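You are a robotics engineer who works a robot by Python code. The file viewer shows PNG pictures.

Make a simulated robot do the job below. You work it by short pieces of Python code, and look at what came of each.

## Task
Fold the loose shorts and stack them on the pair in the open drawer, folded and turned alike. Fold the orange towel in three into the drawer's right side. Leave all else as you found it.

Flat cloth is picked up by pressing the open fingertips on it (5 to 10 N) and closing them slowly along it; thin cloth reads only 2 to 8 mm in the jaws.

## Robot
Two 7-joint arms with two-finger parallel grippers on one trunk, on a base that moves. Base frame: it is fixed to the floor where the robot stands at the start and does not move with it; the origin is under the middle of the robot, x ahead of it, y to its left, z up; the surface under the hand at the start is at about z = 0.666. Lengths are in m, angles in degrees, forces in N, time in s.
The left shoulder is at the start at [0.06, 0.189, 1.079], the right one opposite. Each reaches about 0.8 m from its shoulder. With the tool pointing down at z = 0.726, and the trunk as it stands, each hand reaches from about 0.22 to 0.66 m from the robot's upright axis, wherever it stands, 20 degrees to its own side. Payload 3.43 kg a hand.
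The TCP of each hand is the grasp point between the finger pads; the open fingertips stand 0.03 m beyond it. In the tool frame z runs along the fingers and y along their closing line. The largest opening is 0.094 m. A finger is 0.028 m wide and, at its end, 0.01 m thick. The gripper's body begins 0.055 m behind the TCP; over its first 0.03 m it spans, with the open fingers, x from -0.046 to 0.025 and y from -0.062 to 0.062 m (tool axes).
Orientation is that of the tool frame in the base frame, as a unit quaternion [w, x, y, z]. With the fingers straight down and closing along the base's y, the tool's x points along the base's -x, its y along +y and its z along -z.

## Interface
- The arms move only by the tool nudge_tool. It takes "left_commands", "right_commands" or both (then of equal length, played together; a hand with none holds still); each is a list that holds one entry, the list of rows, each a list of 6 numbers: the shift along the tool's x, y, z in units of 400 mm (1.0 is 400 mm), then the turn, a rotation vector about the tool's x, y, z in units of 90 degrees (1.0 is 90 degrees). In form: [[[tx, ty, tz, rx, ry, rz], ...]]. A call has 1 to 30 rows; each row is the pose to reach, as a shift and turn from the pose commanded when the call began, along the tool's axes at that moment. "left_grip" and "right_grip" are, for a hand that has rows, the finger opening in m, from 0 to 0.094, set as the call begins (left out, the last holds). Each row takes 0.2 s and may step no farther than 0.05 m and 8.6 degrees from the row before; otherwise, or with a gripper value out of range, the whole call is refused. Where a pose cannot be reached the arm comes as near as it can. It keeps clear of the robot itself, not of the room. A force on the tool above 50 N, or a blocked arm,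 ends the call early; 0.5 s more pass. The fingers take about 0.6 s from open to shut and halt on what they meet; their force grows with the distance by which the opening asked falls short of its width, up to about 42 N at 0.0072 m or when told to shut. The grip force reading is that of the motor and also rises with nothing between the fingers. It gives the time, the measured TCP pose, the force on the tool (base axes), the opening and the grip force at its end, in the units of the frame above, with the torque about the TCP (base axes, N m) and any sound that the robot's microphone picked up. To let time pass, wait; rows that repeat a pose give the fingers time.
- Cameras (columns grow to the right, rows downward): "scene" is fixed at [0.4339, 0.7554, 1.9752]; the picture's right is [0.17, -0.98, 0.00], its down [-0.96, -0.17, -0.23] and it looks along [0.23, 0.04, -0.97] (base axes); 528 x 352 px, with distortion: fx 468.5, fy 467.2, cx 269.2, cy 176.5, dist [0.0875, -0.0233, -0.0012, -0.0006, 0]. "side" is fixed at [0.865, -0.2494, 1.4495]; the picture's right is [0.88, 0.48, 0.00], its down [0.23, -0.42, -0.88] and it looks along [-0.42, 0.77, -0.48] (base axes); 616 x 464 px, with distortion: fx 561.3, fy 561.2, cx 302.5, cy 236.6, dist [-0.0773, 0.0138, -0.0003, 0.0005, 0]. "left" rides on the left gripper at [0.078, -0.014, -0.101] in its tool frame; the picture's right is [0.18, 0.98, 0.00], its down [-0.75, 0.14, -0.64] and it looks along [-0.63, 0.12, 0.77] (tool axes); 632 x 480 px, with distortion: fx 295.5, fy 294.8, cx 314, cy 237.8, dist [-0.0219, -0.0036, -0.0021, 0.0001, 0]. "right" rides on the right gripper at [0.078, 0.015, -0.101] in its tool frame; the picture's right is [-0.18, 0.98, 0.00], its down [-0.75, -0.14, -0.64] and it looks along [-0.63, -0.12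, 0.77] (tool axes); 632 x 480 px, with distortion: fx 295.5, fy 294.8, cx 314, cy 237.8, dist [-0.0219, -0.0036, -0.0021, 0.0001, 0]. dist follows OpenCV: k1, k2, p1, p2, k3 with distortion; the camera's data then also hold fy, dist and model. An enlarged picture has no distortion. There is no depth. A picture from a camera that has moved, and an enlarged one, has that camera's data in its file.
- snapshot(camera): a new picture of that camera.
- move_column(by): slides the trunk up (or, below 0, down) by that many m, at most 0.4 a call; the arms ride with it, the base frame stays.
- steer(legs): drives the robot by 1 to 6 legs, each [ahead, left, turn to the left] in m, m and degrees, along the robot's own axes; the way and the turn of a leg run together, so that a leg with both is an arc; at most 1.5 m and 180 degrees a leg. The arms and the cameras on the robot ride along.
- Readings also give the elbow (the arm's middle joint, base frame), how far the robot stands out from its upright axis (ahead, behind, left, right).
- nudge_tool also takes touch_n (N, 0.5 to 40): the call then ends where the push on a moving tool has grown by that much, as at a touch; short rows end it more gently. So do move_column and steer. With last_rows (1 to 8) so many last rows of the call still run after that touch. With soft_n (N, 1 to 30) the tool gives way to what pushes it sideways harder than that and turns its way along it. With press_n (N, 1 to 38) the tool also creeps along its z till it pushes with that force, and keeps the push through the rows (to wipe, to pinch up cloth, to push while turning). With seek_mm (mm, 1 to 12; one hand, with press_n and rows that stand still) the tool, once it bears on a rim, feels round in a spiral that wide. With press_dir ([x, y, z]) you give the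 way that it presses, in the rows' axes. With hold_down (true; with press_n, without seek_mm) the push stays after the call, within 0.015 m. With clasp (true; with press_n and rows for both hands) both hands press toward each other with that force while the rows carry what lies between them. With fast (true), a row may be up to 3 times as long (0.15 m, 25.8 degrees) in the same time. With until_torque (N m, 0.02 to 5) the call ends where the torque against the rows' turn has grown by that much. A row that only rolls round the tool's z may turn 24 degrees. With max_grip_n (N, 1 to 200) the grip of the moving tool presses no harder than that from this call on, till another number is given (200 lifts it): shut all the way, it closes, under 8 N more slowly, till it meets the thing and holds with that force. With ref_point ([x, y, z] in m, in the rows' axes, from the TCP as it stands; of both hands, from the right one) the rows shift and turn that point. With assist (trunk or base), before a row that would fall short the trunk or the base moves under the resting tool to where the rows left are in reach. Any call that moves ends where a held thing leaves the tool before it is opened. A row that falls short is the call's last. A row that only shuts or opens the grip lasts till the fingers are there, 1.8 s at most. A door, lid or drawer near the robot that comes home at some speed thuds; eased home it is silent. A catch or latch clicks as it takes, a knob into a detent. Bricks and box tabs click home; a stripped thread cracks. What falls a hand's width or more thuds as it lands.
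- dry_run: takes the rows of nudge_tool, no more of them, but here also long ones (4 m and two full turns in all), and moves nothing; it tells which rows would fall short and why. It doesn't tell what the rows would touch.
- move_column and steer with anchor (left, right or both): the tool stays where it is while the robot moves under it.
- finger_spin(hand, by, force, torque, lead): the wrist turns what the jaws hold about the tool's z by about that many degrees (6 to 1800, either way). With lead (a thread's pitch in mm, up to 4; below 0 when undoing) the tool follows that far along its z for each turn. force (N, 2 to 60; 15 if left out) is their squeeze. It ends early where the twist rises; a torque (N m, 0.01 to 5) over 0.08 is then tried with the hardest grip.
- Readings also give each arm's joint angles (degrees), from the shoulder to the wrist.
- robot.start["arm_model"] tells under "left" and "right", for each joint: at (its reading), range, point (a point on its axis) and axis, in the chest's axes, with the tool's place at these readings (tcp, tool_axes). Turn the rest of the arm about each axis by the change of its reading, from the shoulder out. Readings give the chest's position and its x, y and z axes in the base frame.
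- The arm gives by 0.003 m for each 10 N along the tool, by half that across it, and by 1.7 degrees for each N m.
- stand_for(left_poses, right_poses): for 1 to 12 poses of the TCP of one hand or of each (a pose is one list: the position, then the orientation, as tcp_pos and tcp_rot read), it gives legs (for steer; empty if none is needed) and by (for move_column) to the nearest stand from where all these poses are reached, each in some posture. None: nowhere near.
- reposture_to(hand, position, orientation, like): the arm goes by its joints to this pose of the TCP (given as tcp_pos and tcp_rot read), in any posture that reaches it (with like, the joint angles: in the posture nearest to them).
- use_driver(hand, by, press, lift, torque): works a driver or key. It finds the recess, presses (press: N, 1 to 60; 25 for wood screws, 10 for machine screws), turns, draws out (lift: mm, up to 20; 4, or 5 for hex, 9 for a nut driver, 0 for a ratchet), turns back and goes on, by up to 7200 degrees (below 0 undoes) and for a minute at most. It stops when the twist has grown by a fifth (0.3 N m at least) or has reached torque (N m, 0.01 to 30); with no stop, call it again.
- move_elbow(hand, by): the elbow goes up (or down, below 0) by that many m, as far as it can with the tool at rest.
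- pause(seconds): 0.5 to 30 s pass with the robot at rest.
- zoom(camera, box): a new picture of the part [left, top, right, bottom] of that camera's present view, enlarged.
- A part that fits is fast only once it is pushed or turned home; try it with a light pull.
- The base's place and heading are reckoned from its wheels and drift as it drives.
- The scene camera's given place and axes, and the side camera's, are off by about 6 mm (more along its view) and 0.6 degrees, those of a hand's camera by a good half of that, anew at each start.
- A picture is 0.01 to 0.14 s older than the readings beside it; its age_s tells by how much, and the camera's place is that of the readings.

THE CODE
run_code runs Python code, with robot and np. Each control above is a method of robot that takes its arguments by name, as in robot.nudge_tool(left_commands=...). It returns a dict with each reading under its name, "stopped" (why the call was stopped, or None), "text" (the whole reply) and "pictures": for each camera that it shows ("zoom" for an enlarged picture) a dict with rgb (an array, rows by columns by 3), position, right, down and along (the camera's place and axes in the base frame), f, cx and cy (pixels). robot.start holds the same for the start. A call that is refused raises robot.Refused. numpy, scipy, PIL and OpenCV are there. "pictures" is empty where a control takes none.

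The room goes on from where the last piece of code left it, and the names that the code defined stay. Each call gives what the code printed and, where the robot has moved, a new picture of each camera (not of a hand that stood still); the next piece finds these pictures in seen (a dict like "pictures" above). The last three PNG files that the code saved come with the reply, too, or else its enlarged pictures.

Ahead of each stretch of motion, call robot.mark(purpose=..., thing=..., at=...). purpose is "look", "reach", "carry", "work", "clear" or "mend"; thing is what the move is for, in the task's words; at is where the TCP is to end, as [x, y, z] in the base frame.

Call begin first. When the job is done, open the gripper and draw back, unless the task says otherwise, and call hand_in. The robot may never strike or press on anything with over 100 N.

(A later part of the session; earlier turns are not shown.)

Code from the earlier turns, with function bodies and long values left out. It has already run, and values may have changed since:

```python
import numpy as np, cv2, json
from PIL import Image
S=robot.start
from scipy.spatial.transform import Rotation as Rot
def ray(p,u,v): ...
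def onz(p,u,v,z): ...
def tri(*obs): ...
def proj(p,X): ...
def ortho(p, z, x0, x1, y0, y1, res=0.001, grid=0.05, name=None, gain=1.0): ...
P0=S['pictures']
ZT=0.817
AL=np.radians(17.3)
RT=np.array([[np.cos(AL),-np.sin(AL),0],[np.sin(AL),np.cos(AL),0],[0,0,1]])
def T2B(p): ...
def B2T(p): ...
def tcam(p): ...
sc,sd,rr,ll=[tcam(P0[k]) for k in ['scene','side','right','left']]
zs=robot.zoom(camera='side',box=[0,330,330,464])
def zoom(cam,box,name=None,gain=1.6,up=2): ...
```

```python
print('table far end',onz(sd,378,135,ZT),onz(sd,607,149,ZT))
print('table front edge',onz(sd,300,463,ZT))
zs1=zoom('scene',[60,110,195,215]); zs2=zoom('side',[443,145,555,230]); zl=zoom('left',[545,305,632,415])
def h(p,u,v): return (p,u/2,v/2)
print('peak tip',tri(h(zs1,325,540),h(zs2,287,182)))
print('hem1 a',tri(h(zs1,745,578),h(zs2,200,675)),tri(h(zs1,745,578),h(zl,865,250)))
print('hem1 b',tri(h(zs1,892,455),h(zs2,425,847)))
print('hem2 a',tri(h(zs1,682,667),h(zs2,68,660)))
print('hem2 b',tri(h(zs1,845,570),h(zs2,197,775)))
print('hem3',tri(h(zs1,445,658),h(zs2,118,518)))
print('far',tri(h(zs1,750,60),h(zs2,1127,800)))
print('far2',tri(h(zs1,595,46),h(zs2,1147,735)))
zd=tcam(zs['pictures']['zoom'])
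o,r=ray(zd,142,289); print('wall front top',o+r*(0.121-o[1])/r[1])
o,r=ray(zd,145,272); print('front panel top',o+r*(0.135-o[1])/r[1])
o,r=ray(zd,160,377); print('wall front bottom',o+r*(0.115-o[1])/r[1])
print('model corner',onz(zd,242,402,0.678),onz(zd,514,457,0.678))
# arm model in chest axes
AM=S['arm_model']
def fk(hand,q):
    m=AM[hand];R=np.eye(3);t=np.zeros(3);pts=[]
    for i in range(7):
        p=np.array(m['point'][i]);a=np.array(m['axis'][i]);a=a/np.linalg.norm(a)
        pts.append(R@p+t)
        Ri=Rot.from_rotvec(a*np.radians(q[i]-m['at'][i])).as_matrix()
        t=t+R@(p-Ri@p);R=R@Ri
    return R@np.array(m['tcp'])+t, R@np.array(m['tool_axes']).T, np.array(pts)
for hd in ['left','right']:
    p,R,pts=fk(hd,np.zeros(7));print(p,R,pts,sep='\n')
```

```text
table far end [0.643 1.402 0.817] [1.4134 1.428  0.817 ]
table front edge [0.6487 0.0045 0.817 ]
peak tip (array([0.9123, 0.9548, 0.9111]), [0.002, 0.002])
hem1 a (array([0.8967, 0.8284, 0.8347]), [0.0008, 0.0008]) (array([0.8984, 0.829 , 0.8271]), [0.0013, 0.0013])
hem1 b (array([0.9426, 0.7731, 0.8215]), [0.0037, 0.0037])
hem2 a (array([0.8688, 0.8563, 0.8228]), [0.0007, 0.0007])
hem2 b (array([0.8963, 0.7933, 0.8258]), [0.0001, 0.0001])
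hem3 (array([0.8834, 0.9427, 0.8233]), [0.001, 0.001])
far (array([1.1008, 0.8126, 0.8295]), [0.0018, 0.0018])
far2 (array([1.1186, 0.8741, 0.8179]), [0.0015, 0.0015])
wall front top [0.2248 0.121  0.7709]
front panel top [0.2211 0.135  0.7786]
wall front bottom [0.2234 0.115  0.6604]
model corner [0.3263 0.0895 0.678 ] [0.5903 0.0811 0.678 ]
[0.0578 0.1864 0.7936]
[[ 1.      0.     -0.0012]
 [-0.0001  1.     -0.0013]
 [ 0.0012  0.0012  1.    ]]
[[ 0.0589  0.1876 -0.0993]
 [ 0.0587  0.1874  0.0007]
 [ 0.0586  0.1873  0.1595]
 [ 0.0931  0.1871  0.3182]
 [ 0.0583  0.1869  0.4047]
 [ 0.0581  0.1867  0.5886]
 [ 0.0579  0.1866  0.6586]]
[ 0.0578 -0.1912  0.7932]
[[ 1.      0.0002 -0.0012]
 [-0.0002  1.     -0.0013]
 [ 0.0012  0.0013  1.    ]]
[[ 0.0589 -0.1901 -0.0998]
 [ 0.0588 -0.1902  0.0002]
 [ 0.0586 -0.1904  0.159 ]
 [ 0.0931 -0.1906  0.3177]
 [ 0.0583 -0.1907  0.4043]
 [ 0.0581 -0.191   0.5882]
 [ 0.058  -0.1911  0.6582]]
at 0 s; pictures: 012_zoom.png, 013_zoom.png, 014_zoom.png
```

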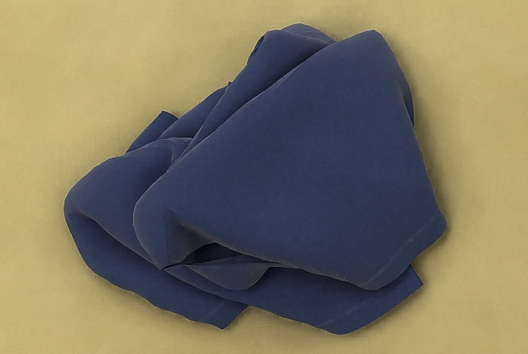

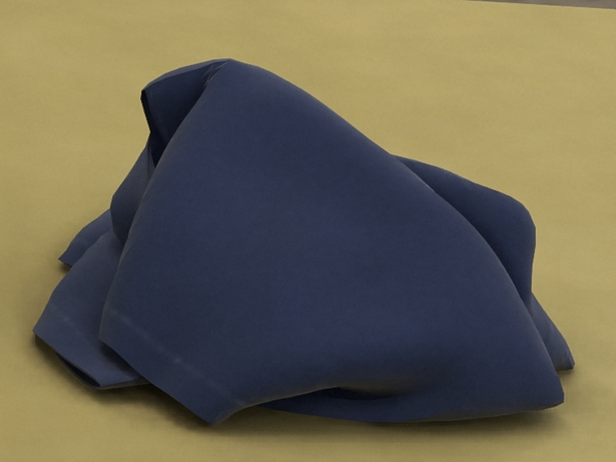

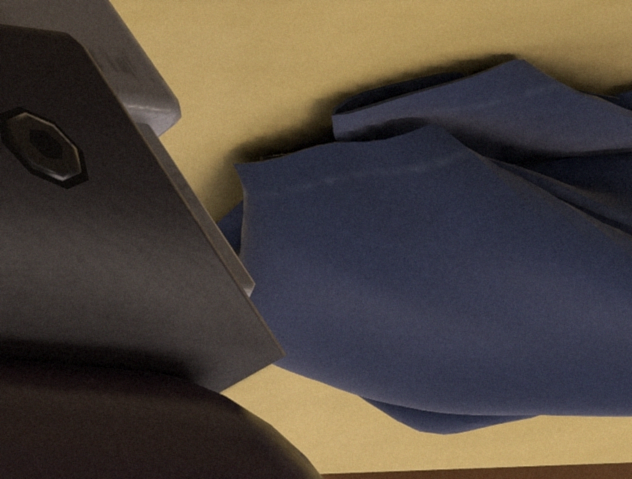

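```python
st=dict(S)
OFF=np.zeros(3)   # true table frame = told table frame + OFF
def upd(r):
    global st
    st=r
    return r
def q2R(q): return Rot.from_quat([q[1],q[2],q[3],q[0]]).as_matrix()
def R2q(R):
    q=Rot.from_matrix(R).as_quat(); return [q[3],q[0],q[1],q[2]]
def pose(hd):
    return B2T(st[hd+'_tcp_pos'])+OFF, RT.T@q2R(st[hd+'_tcp_rot'])
def toB(p): return [float(x) for x in T2B(np.array(p)-OFF)]
def show(r=None):
    r=r or st
    print('t',r['t'],'stopped',r['stopped'])
    for hd in ['left','right']:
        p,R=pose(hd)
        print(hd,p,'z',R[:,2].round(2),'y',R[:,1].round(2),'F',B2T(r[hd+'_force']).round(1),'w',r[hd+'_grip_width'],'gf',r[hd+'_finger_force'],'q',r[hd+'_joint angles'])
    x,y,th=r['robot x, y, heading']
    print('robot',B2T([x,y,0])[:2]+OFF[:2],th-17.3,'chest z',r['chest position'][2],'out',r['stands out'])
robot.mark(purpose='reach',thing='loose shorts',at=toB([0.80,1.0,1.0]))
r=upd(robot.steer(legs=[[-0.075,0.44,17.3],[0.39,0.50,0]]))
print(r['text']); show()
```

```text
t: 6.3
left_tcp_pos: [0.2374, 1.5303, 1.0272]
left_tcp_rot: [-0.005, -0.151, 0.988, -0.004]
left_force: [0.1, -0.1, 0.0]
left_ft_torque: [0.01, 0.0, 0.0]
left_grip_width: 0.094
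left_finger_force: 0.0
left_joint angles: [45.6, 9.6, 14.9, 101.6, -0.2, 54.5, -45.8]
left_elbow: [0.131, 1.3161, 1.3649]
right_tcp_pos: [0.4525, 1.1779, 0.9997]
right_tcp_rot: [-0.003, -0.152, 0.988, -0.002]
right_force: [0.1, -0.1, 0.0]
right_ft_torque: [0.02, 0.01, 0.0]
right_grip_width: 0.094
right_finger_force: 0.1
right_joint angles: [-33.9, 24.4, 9.4, 92.1, 0.1, 54.5, 34.0]
right_elbow: [0.304, 0.9891, 1.3359]
trunk travel left (down, up): [-0.651, 0.339]
robot x, y, heading: [0.0762, 1.0057, 17.6]
stands out: [0.46, 0.26, 0.51, 0.28]
chest position: [0.0765, 1.0098, 1.0783]
chest axes: [[0.9527, 0.304, -0.0015], [-0.304, 0.9527, -0.0017], [0.0009, 0.0021, 1.0]]
t 6.3 stopped None
left [0.6817 1.3905 1.0272] z [-0.01 -0.01 -1.  ] y [-0.    1.   -0.01] F [ 0.1 -0.1  0. ] w 0.094 gf 0.0 q [45.6, 9.6, 14.9, 101.6, -0.2, 54.5, -45.8]
right [0.7823 0.9901 0.9997] z [-0.01 -0.   -1.  ] y [-0.  1. -0.] F [ 0.1 -0.1  0. ] w 0.094 gf 0.1 q [-33.9, 24.4, 9.4, 92.1, 0.1, 54.5, 34.0]
robot [0.3718 0.9375] 0.3000000000000007 chest z 1.0783 out [0.46, 0.26, 0.51, 0.28]
at 6 s; pictures: scene, right, left, side
```

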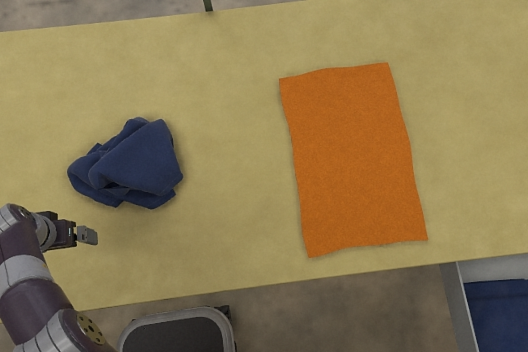

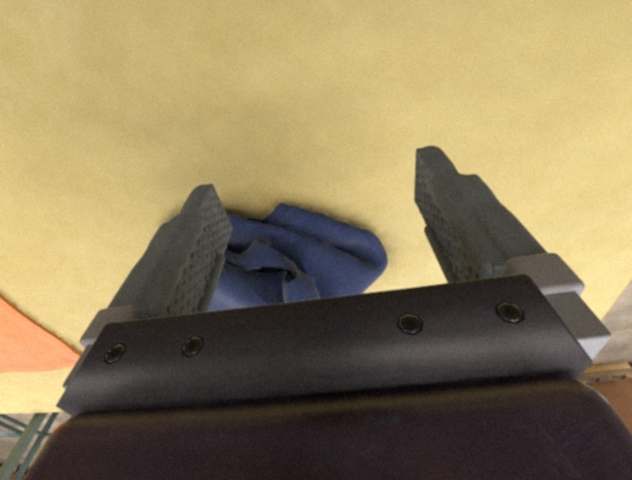

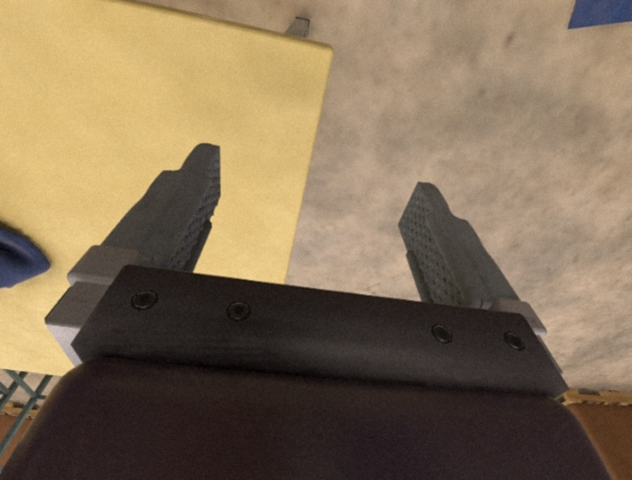

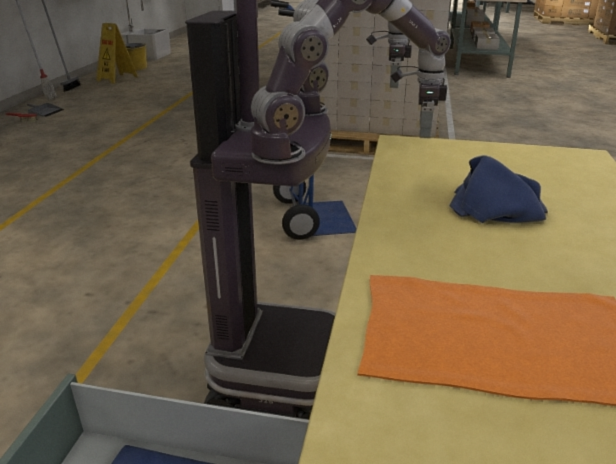

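```python
def tcam(p,moving=False):
    q=dict(p)
    for k in ['position','right','down','along']: q[k]=B2T(p[k])
    if moving: q['position']=q['position']+OFF
    return q
def snap(cam):
    return tcam(robot.snapshot(camera=cam)['pictures'][cam],cam in('left','right'))
def zoom(cam,box,name=None,gain=1.6,up=2):
    z=robot.zoom(camera=cam,box=[int(b) for b in box])['pictures']['zoom']
    if name:
        im=np.clip(255*(z['rgb']/255.)**(1/gain),0,255).astype(np.uint8)
        im=cv2.resize(im,None,fx=up,fy=up,interpolation=cv2.INTER_CUBIC)
        Image.fromarray(im).save(name)
    return tcam(z,cam in('left','right'))
L=tcam(seen['left'],1);Rr=tcam(seen['right'],1)
print('corner',onz(L,332,47,ZT),'edge',onz(L,130,1,ZT),onz(L,285,285,ZT))
print('hem3',onz(Rr,281,203,0.823))
print('towel corner',onz(Rr,2,298,ZT),onz(Rr,80,356,ZT),onz(Rr,2,372,ZT))
zr=zoom('right',[200,180,400,320],'a.png',1.8)
zs=zoom('side',[170,0,480,233],'b.png',1.3)
```

```text
corner [0.6364 1.3967 0.817 ] edge [0.6343 1.2229 0.817 ] [0.9597 1.3954 0.817 ]
hem3 [0.8751 0.9352 0.823 ]
towel corner [0.9721 0.454  0.817 ] [1.151 0.459 0.817] [1.1915 0.226  0.817 ]
at 6 s; pictures: a.png, b.png
```

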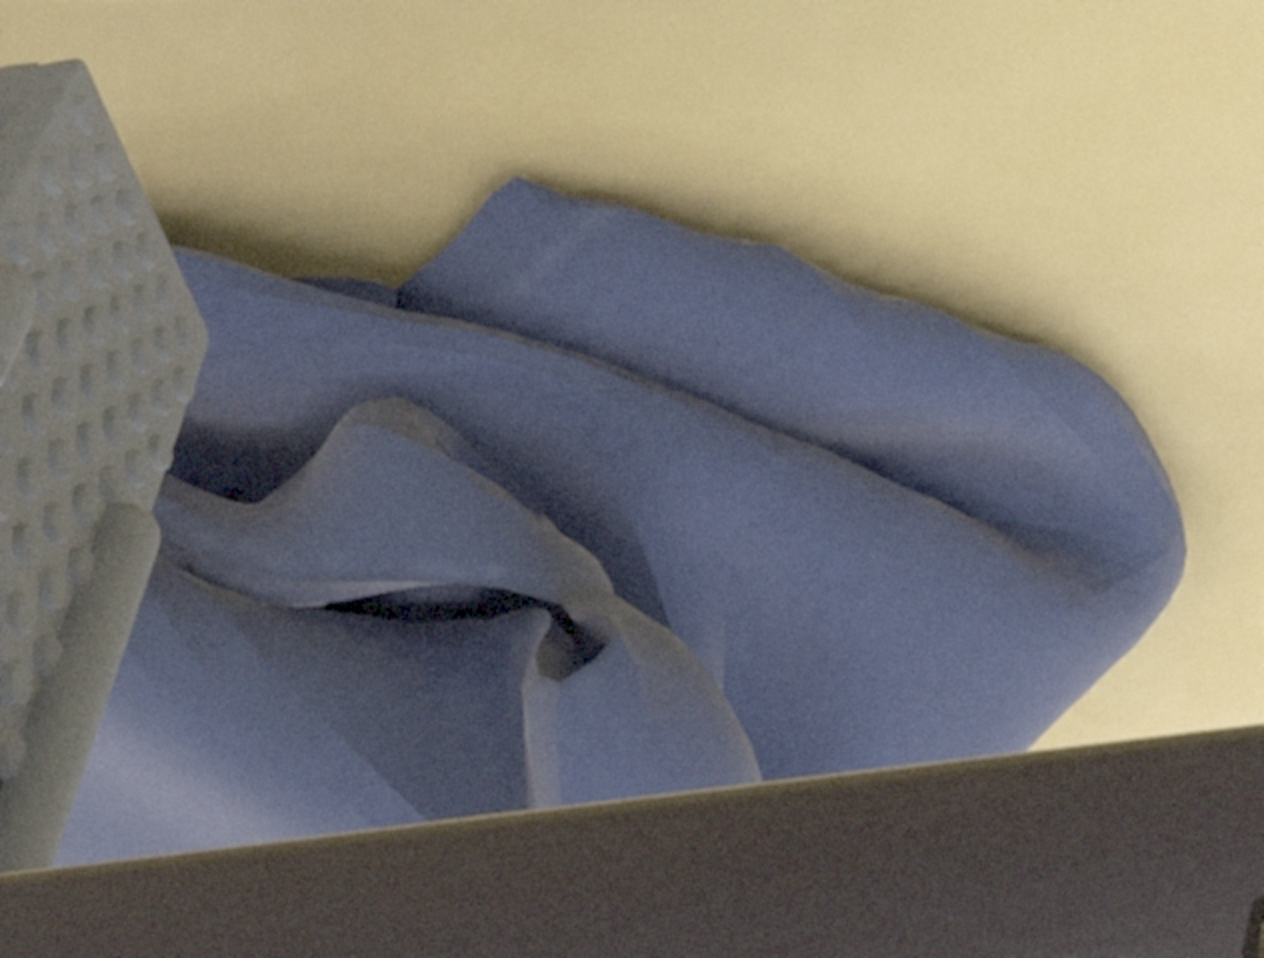

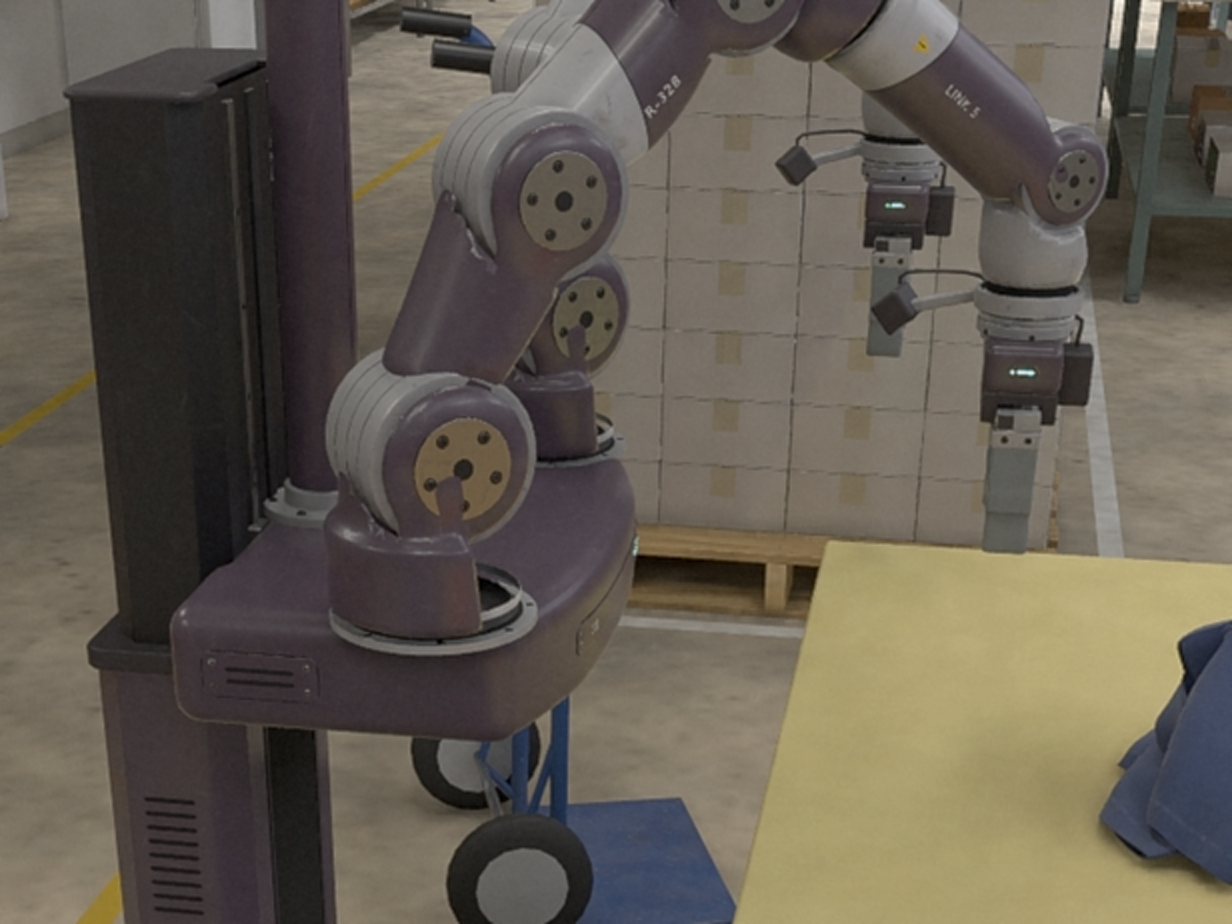

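```python
OFF=np.array([0.010,0.007,0.])
def avgzoom(cam,box,name,n=6,up=2,lo=None,hi=None):
    zs_=[robot.zoom(camera=cam,box=[int(b) for b in box])['pictures']['zoom'] for i in range(n)]
    m=np.mean([z['rgb'].astype(float) for z in zs_],0)
    mask=m[...,2]>m[...,0]+5
    g=m.mean(2)
    if mask.sum()>100:
        a,b=np.percentile(g[mask],[1,99.7])
    else: a,b=0,255
    im=np.clip((m-a*0.7)/(b*1.25-a*0.7),0,1)**0.9*255
    im=cv2.resize(im.astype(np.uint8),None,fx=up,fy=up,interpolation=cv2.INTER_CUBIC)
    Image.fromarray(im).save(name)
    return tcam(zs_[0],cam in('left','right'))
za=avgzoom('scene',[62,112,150,171],'a.png')
zb=avgzoom('scene',[62,155,150,214],'b.png')
zc=avgzoom('side',[490,160,560,225],'c.png')
```

```text
at 6 s; pictures: a.png, b.png, c.png
```

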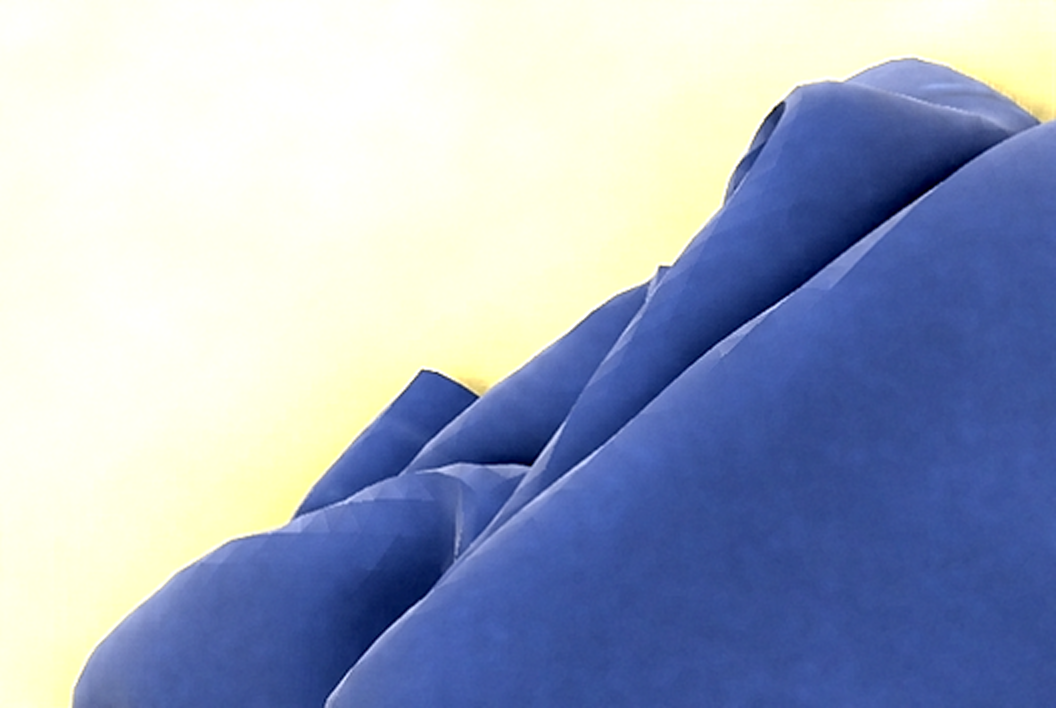

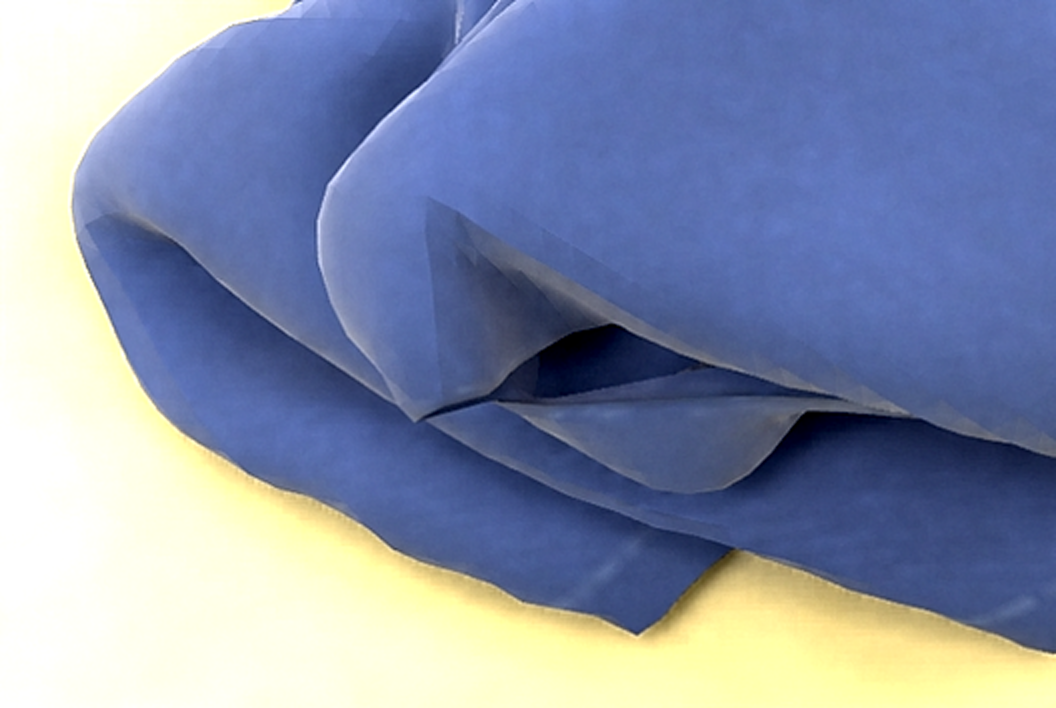

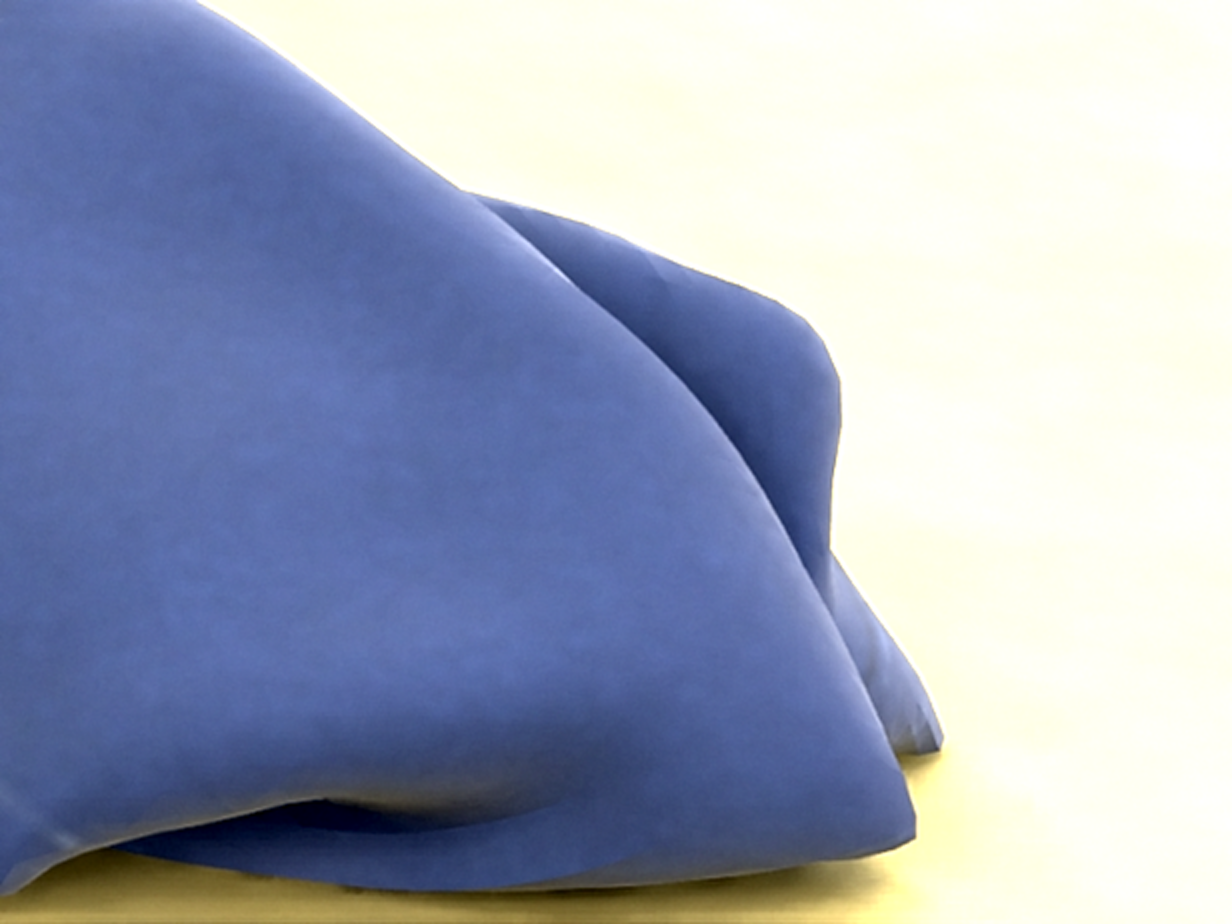

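```python
from scipy.optimize import least_squares
from scipy.spatial.transform import Slerp
R0=np.array([[-1.,0,0],[0,1,0],[0,0,-1]])
def Rz(a): return Rot.from_euler('z',a,degrees=True).as_matrix()
def ori(yaw=0,pitch=0,roll=0):
    # yaw about vertical; pitch>0 tips the fingers forward (about the closing axis); roll about tool x
    return Rz(yaw)@Rot.from_euler('y',-pitch,degrees=True).as_matrix()@Rot.from_euler('x',roll,degrees=True).as_matrix()@R0
def chest():
    c=B2T(st['chest position'])+OFF
    return c, st['robot x, y, heading'][2]-17.3
def ik(hd,p,R,c=None,th=None,q0=None):
    c0,th0=chest()
    c=c0 if c is None else np.array(c); th=th0 if th is None else th
    Rc=Rz(th); pl=Rc.T@(np.array(p)-c); Rl=Rc.T@R
    rg=np.array(AM[hd]['range'])
    q0=np.array(st[hd+'_joint angles']) if q0 is None else np.array(q0)
    q0=np.clip(q0,rg[:,0]+.5,rg[:,1]-.5)
    def f(q):
        a,B,_=fk(hd,q)
        return np.r_[(a-pl)*1000,Rot.from_matrix(B@Rl.T).as_rotvec()*200,(q-q0)*0.003]
    s=least_squares(f,q0,bounds=(rg[:,0],rg[:,1]),max_nfev=80)
    return s.x,np.linalg.norm(s.fun[:3]),np.degrees(np.linalg.norm(s.fun[3:6])/200)
def reachmap(hd,dz,pitch,z=0.847):
    c,_=chest();c=np.array([0,0,1.078+dz])
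    for y in [0.45,0.3,0.15,0,-0.15,-0.3]:
        row=''
        for x in np.arange(0.15,0.86,0.05):
            yy=y if hd=='left' else -y
            q,e,a=ik(hd,[x,yy,z],ori(0,pitch),c,0,q0=[0,50,20,70,0,40,0])
            row+=' #' if e<1 and a<.5 else ' .'
        print('%5.2f'%y,row)
for dz,pt in [(0,0),(0,25),(0.15,0),(0.15,25)]:
    print('dz',dz,'pitch',pt,'x .15...85'); reachmap('left',dz,pt)
za=avgzoom('scene',[120,112,165,142],'a.png',up=2)
zc=avgzoom('side',[525,190,560,220],'b.png',up=2)
```

```text
dz 0 pitch 0 x .15...85
 0.45  # # # # # # # # . . . . . . .
 0.30  # # # # # # # # # . . . . . .
 0.15  # # # # # # # # # # . . . . .
 0.00  # # # # # # # # # . . . . . .
-0.15  # # # # # # # . . . . . . . .
-0.30  # # # # . . . . . . . . . . .
dz 0 pitch 25 x .15...85
 0.45  # # # # # # # # # # # . . . .
 0.30  # # # # # # # # # # # # . . .
 0.15  . # # # # # # # # # # # . . .
 0.00  # # # # # # # # # # # # . . .
-0.15  # # # # # # # # # # . . . . .
-0.30  # # # # # # # . . . . . . . .
dz 0.15 pitch 0 x .15...85
 0.45  # # # # # # # # # . . . . . .
 0.30  # # # # # # # # # # . . . . .
 0.15  # # # # # # # # # # . . . . .
 0.00  # # # # # # # # # . . . . . .
-0.15  # # # # # # # # . . . . . . .
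-0.30  # # # # . . . . . . . . . . .
dz 0.15 pitch 25 x .15...85
 0.45  # # # # # # # # # # . . . . .
 0.30  # # # # # # # # # # # . . . .
 0.15  # # # # # # # # # # # # . . .
 0.00  # # # # # # # # # # # . . . .
-0.15  # # # # # # # # # . . . . . .
-0.30  # # # # # # . . . . . . . . .
at 6 s; pictures: a.png, b.png
```

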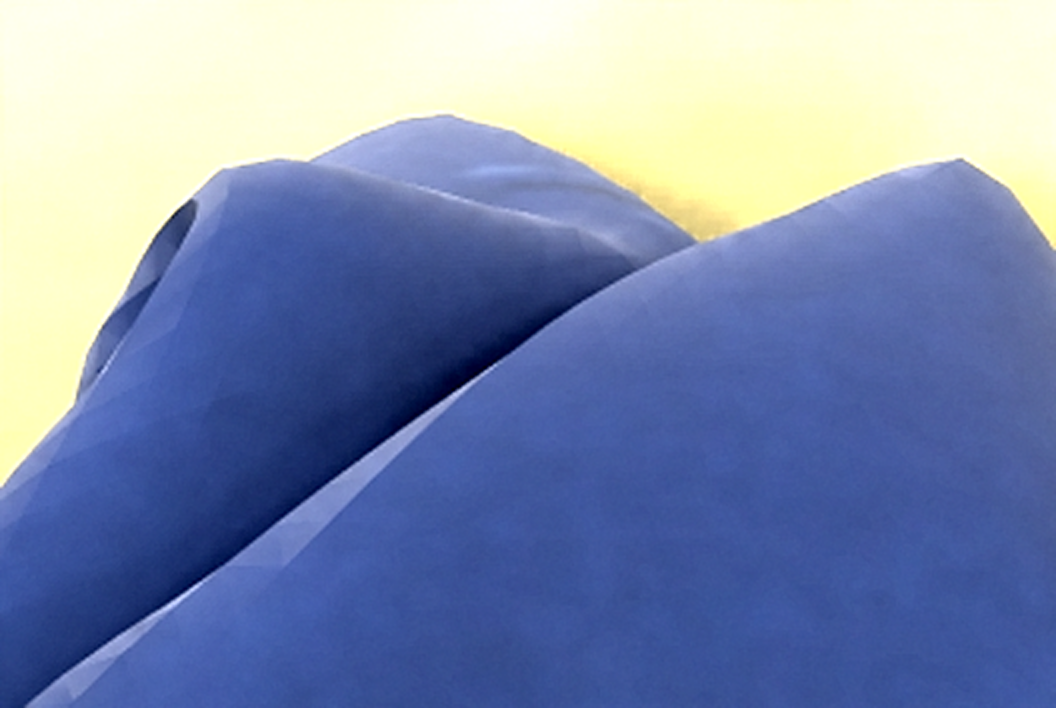

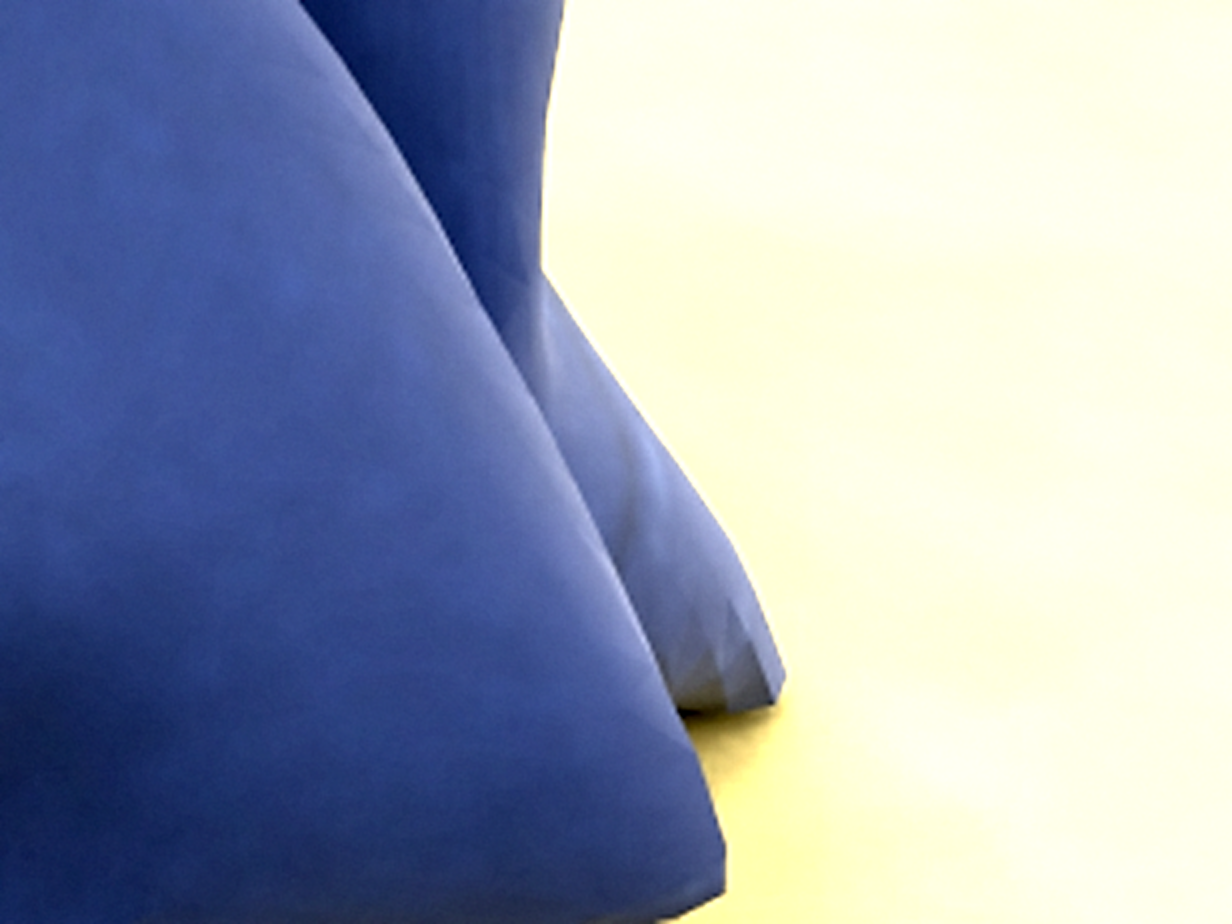

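```python
from scipy.interpolate import PchipInterpolator
def plan(keys,step=0.04,ang=7.0,ease=True,n=None):
    # keys: {hand:[(frac,pos,R),...]}
    fs={}
    for hd,ks in keys.items():
        p0,Ra=pose(hd)
        t=[0]+[k[0] for k in ks];P=[p0]+[np.array(k[1],float) for k in ks]
        Rs=[Ra]
        for k in ks: Rs.append(Rs[-1] if k[2] is None else k[2])
        fs[hd]=(PchipInterpolator(t,np.array(P)),Slerp(t,Rot.from_matrix(np.array(Rs))))
    for N in ([n] if n else range(1,200)):
        s=np.arange(N+1)/N
        if ease and N>3: s=0.5*s+0.5*(3*s*s-2*s**3)
        s=np.clip(s,0,1)
        out={};ok=True
        for hd,(fp,fr) in fs.items():
            P=fp(s);Rr_=fr(s)
            d=np.linalg.norm(np.diff(P,axis=0),axis=1).max()
            a=np.degrees((Rr_[:-1].inv()*Rr_[1:]).magnitude()).max()
            if d>step or a>ang: ok=False
            out[hd]=list(zip(P[1:],Rr_[1:].as_matrix()))
        if ok or n: return out
def torows(hd,ps):
    p0,Ra=pose(hd)
    return [[float(x) for x in np.r_[Ra.T@(p-p0)/0.4,np.degrees(Rot.from_matrix(Ra.T@R).as_rotvec())/90]] for p,R in ps]
def dry(pl):
    N=len(next(iter(pl.values())))
    idx=list(range(N)) if N<=30 else [int(round(i)) for i in np.linspace(0,N-1,30)]
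    r=robot.dry_run(**{hd+'_commands':[torows(hd,[ps[i] for i in idx])] for hd,ps in pl.items()})
    print(N,'rows:',r['text'])
def run(pl,grip={},**kw):
    N=len(next(iter(pl.values())))
    k=int(np.ceil(N/30));sz=int(np.ceil(N/k))
    for i in range(0,N,sz):
        a={hd+'_commands':[torows(hd,ps[i:i+sz])] for hd,ps in pl.items()}
        if i==0: a.update({hd+'_grip':g for hd,g in grip.items()})
        r=upd(robot.nudge_tool(**a,**kw))
        if r['stopped']: print('STOPPED',r['stopped']);break
    for hd,ps in pl.items():
        e=np.linalg.norm(pose(hd)[0]-ps[-1][0])
        if e>0.004: print(hd,'off by',round(e,4))
    return r
def extra(r):
    ks=('t:','left_','right_','trunk travel','robot x','stands out','chest ')
    for l in r['text'].split('\n'):
        if not l.startswith(ks): print('  >',l)
g1=np.array([0.952,0.798,0.847])
pl=plan({'right':[(0.6,[0.89,0.83,0.995],ori(25)),(1,g1+[0,0,0.085],ori(39))]})
dry(pl)
robot.mark(purpose='reach',thing='loose shorts',at=toB(g1))
r=run(pl,{'right':0.065});show();extra(r)
```

```text
10 rows: right hand would fall short: row 6, 7, 8, 9 (row 6: joint 6 at its end (1 is at the shoulder); short by 0.013 m and 2.0 degrees; the last pose is in reach with the trunk moved by 0.05 m; with assist the robot looks for a place from which the rows are in reach)
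right off by 0.1009
t 8.6 stopped None
left [0.6911 1.3964 1.0277] z [-0.01 -0.01 -1.  ] y [-0.    1.   -0.01] F [ 0.2 -0.1  0. ] w 0.094 gf 0.0 q [45.7, 6.6, 21.2, 98.1, -0.1, 54.7, -45.9]
right [0.8824 0.8338 0.9958] z [ 0.  0. -1.] y [-0.4   0.92  0.  ] F [ 0.2 -0.2 -0.1] w 0.065 gf 0.0 q [-9.2, 31.3, 3.9, 89.8, 0.1, 54.8, -14.1]
robot [0.3818 0.9444] 0.3000000000000007 chest z 1.0821 out [0.55, 0.26, 0.51, 0.26]
  > right hand out of reach, approached as far as the arm can: row 6 (row 6: joint 6 at its end (1 is at the shoulder); short by 0.013 m and 2.0 degrees)
  > right joints allow a turn about the tool's z of: [180.0, -150.0]
at 9 s; pictures: scene, right, side
```

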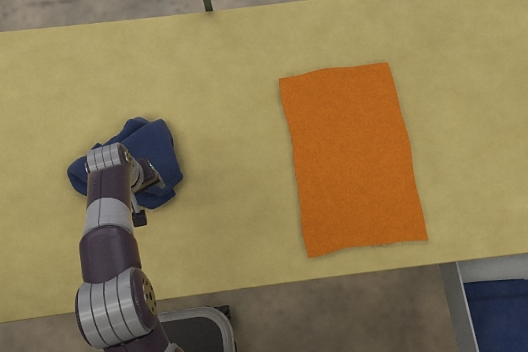

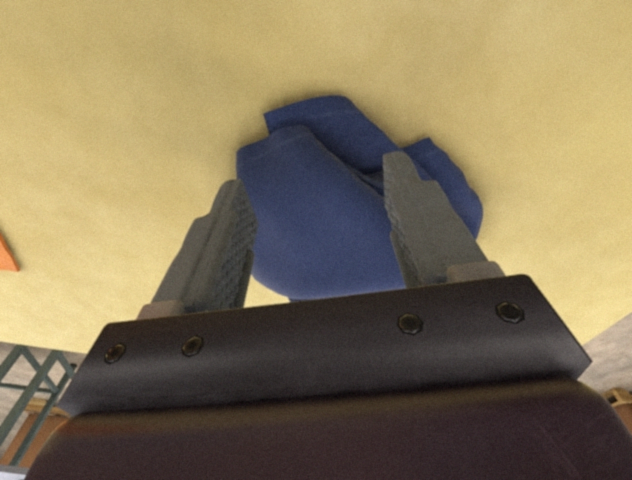

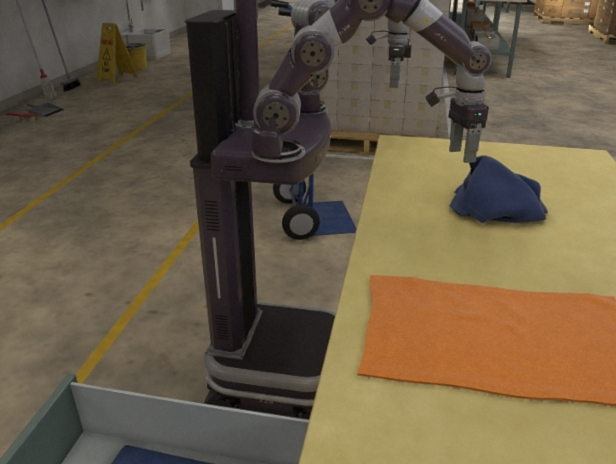

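```python
def dry(pl,quiet=False):
    N=len(next(iter(pl.values())))
    idx=list(range(N)) if N<=30 else [int(round(i)) for i in np.linspace(0,N-1,30)]
    r=robot.dry_run(**{hd+'_commands':[torows(hd,[ps[i] for i in idx])] for hd,ps in pl.items()})
    if not quiet: print(N,'rows:',r['text'])
    return 'short' not in r['text'].replace('no row would fall short','')
zr=avgzoom('right',[215,80,445,254],'a.png',n=3)
Rr=snap('right')
print(onz(Rr,237,150,0.825),onz(Rr,300,126,0.832),onz(Rr,264,113,0.826),onz(Rr,347,97,0.823),onz(Rr,430,138,0.823))
pl=plan({'right':[(0.6,g1+[-0.02,0.005,0.065],ori(35,10)),(1,g1+[0,0,0.01],ori(39,10))]})
dry(pl)
```

```text
[0.9368 0.7708 0.825 ] [0.8983 0.825  0.832 ] [0.8963 0.792  0.826 ] [0.8677 0.8599 0.823 ] [0.8845 0.9471 0.823 ]
5 rows: every row is in reach
at 9 s; pictures: scene, side, a.png
```

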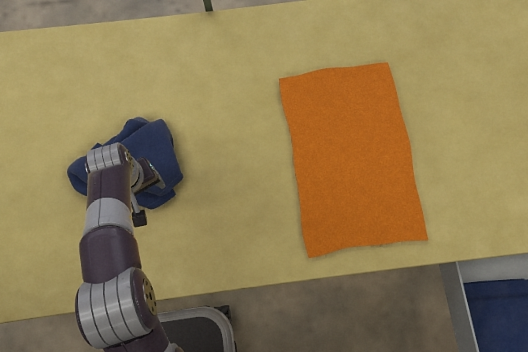

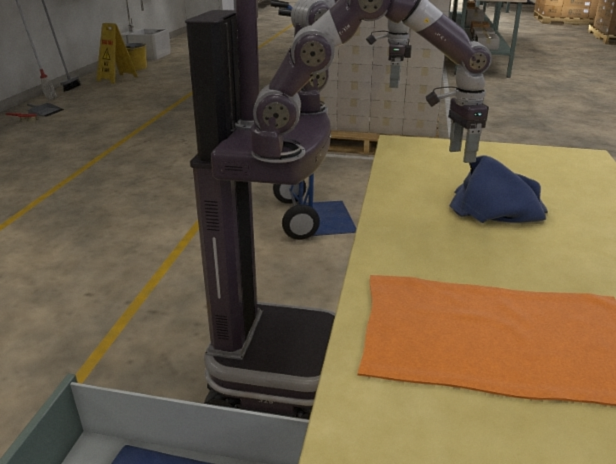

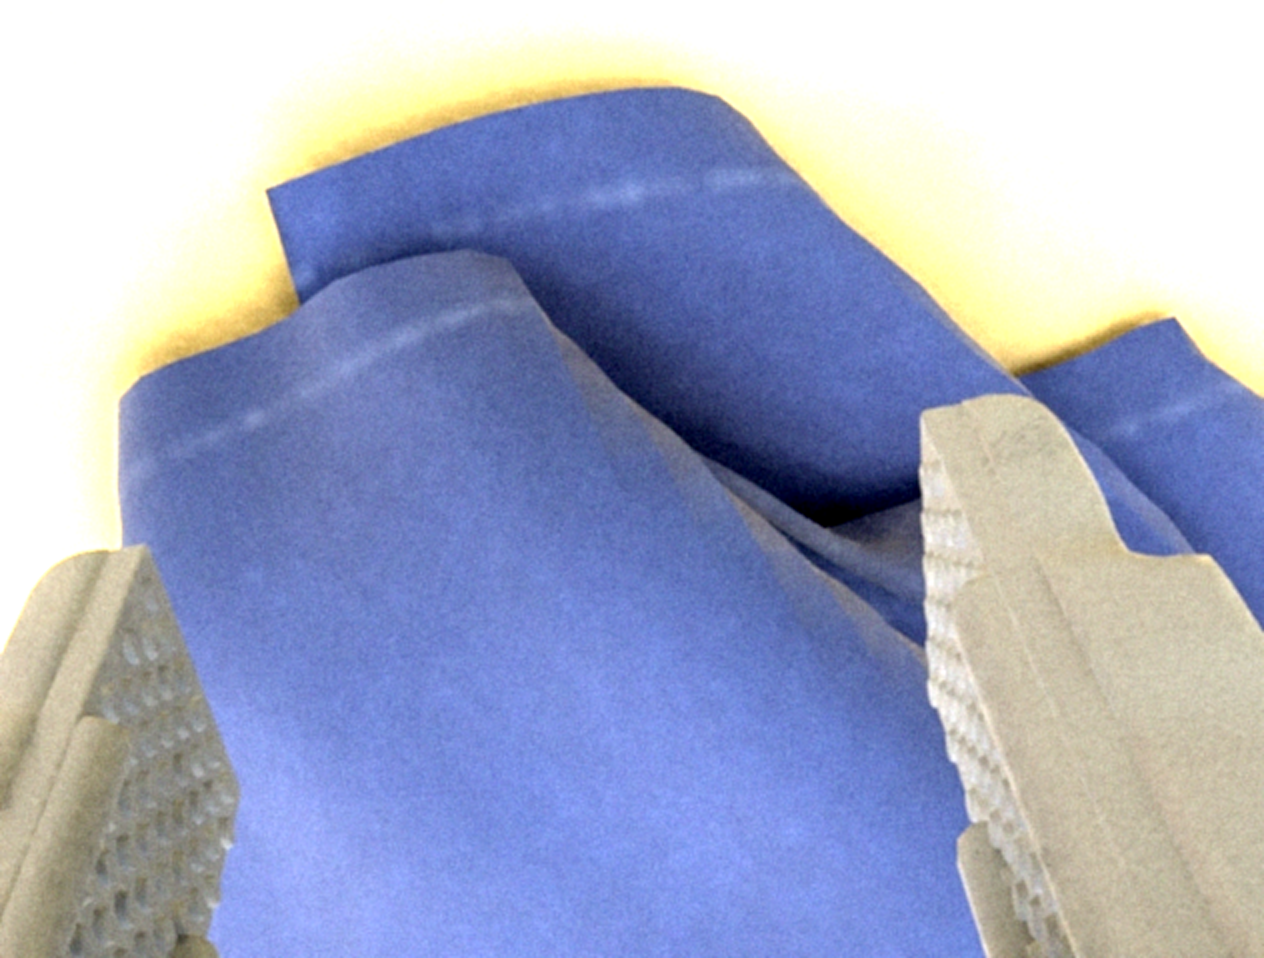

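```python
def still(hands,n,**kw):
    a={hd+'_commands':[[[0.]*6]*n] for hd in hands}
    return upd(robot.nudge_tool(**a,**kw))
g1=np.array([0.945,0.788,0.847])
pl=plan({'right':[(0.55,g1+[-0.015,0.002,0.07],ori(34,8)),(1,g1+[0,0,0.012],ori(36,8))]},step=0.03)
if dry(pl):
    r=run(pl);show();extra(r)
    r=still(['right'],3,press_n=5);show();extra(r)
    Image.fromarray(r['pictures']['right']['rgb']).save('a.png')
```

```text
8 rows: every row is in reach
t 10.7 stopped None
left [0.6911 1.3963 1.0277] z [-0.01 -0.01 -1.  ] y [-0.    1.   -0.01] F [0.  0.  0.1] w 0.094 gf 0.0 q [45.8, 6.6, 21.2, 98.2, -0.1, 54.6, -46.0]
right [0.9453 0.7882 0.8584] z [ 0.11  0.08 -0.99] y [-0.59  0.81 -0.  ] F [ 0.  -0.2  0.8] w 0.065 gf 0.1 q [-1.2, 48.6, 9.6, 80.1, 7.3, 35.3, -40.1]
robot [0.3818 0.9444] 0.3000000000000007 chest z 1.0821 out [0.61, 0.26, 0.51, 0.26]
  > right joints allow a turn about the tool's z of: [210.0, -130.0]
t 11.6 stopped None
left [0.6912 1.3963 1.0277] z [-0.01 -0.01 -1.  ] y [-0.    1.   -0.01] F [ 0.1 -0.  -0.1] w 0.094 gf 0.0 q [45.7, 6.6, 21.2, 98.2, -0.1, 54.6, -45.9]
right [0.9456 0.7883 0.8546] z [ 0.11  0.08 -0.99] y [-0.59  0.81 -0.  ] F [-0.1 -0.3  1.9] w 0.065 gf 0.0 q [-1.3, 49.0, 9.8, 79.9, 7.5, 34.9, -40.2]
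robot [0.3818 0.9444] 0.3000000000000007 chest z 1.0821 out [0.61, 0.26, 0.51, 0.26]
  > right joints allow a turn about the tool's z of: [210.0, -130.0]
Traceback (most recent call last):
  File "code14", line 10, in <module>
    Image.fromarray(r['pictures']['right']['rgb']).save('a.png')
                    ~~~~~~~~~~~~~^^^^^^^^^
KeyError: 'right'
at 12 s; pictures: scene, right, side
```

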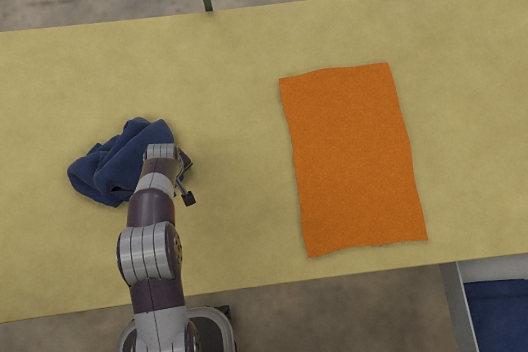

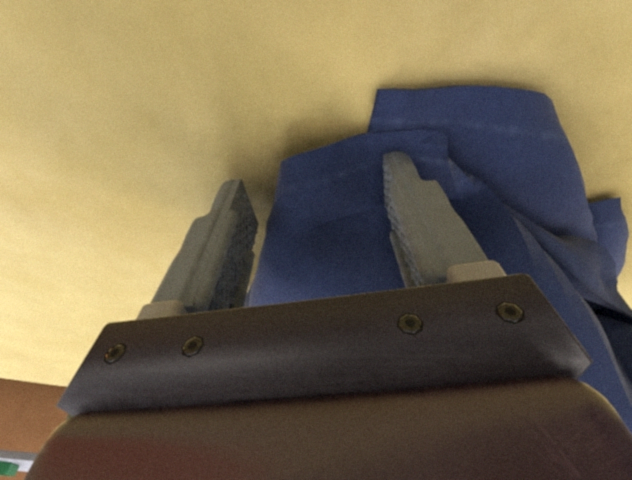

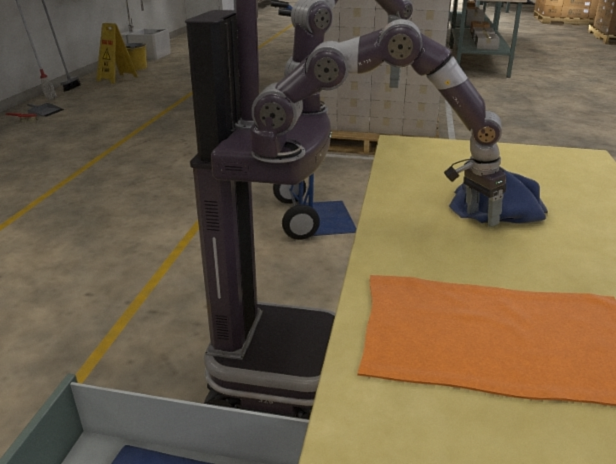

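```python
r=still(['right'],5,press_n=5);show();extra(r)
r=still(['right'],6,press_n=5,right_grip=0.0,max_grip_n=40);show();extra(r)
```

```text
t 13.2 stopped None
left [0.6911 1.3963 1.0277] z [-0.01 -0.01 -1.  ] y [-0.    1.   -0.01] F [ 0.3 -0.1  0. ] w 0.094 gf 0.1 q [45.7, 6.6, 21.2, 98.1, -0.1, 54.6, -45.9]
right [0.9458 0.7883 0.8538] z [ 0.11  0.08 -0.99] y [-0.59  0.81  0.  ] F [-0.1 -0.4  4.1] w 0.065 gf 0.1 q [-1.1, 49.3, 9.7, 79.6, 7.9, 35.1, -40.6]
robot [0.3818 0.9444] 0.3000000000000007 chest z 1.0821 out [0.61, 0.26, 0.51, 0.26]
  > right joints allow a turn about the tool's z of: [210.0, -130.0]
t 16.0 stopped None
left [0.6908 1.3964 1.0278] z [-0.01 -0.01 -1.  ] y [-0.    1.   -0.01] F [ 0.  -0.2  0.1] w 0.094 gf 0.0 q [45.7, 6.6, 21.2, 98.1, -0.1, 54.6, -45.9]
right [0.9467 0.7881 0.8525] z [ 0.12  0.08 -0.99] y [-0.58  0.81 -0.  ] F [ 0.  -0.3  4.9] w 0.0054 gf 42.0 q [-1.1, 49.4, 10.0, 79.6, 8.1, 34.4, -40.6]
robot [0.3818 0.9444] 0.3000000000000007 chest z 1.0822 out [0.61, 0.26, 0.51, 0.26]
  > right joints allow a turn about the tool's z of: [210.0, -130.0]
at 16 s; pictures: scene, right, side
```

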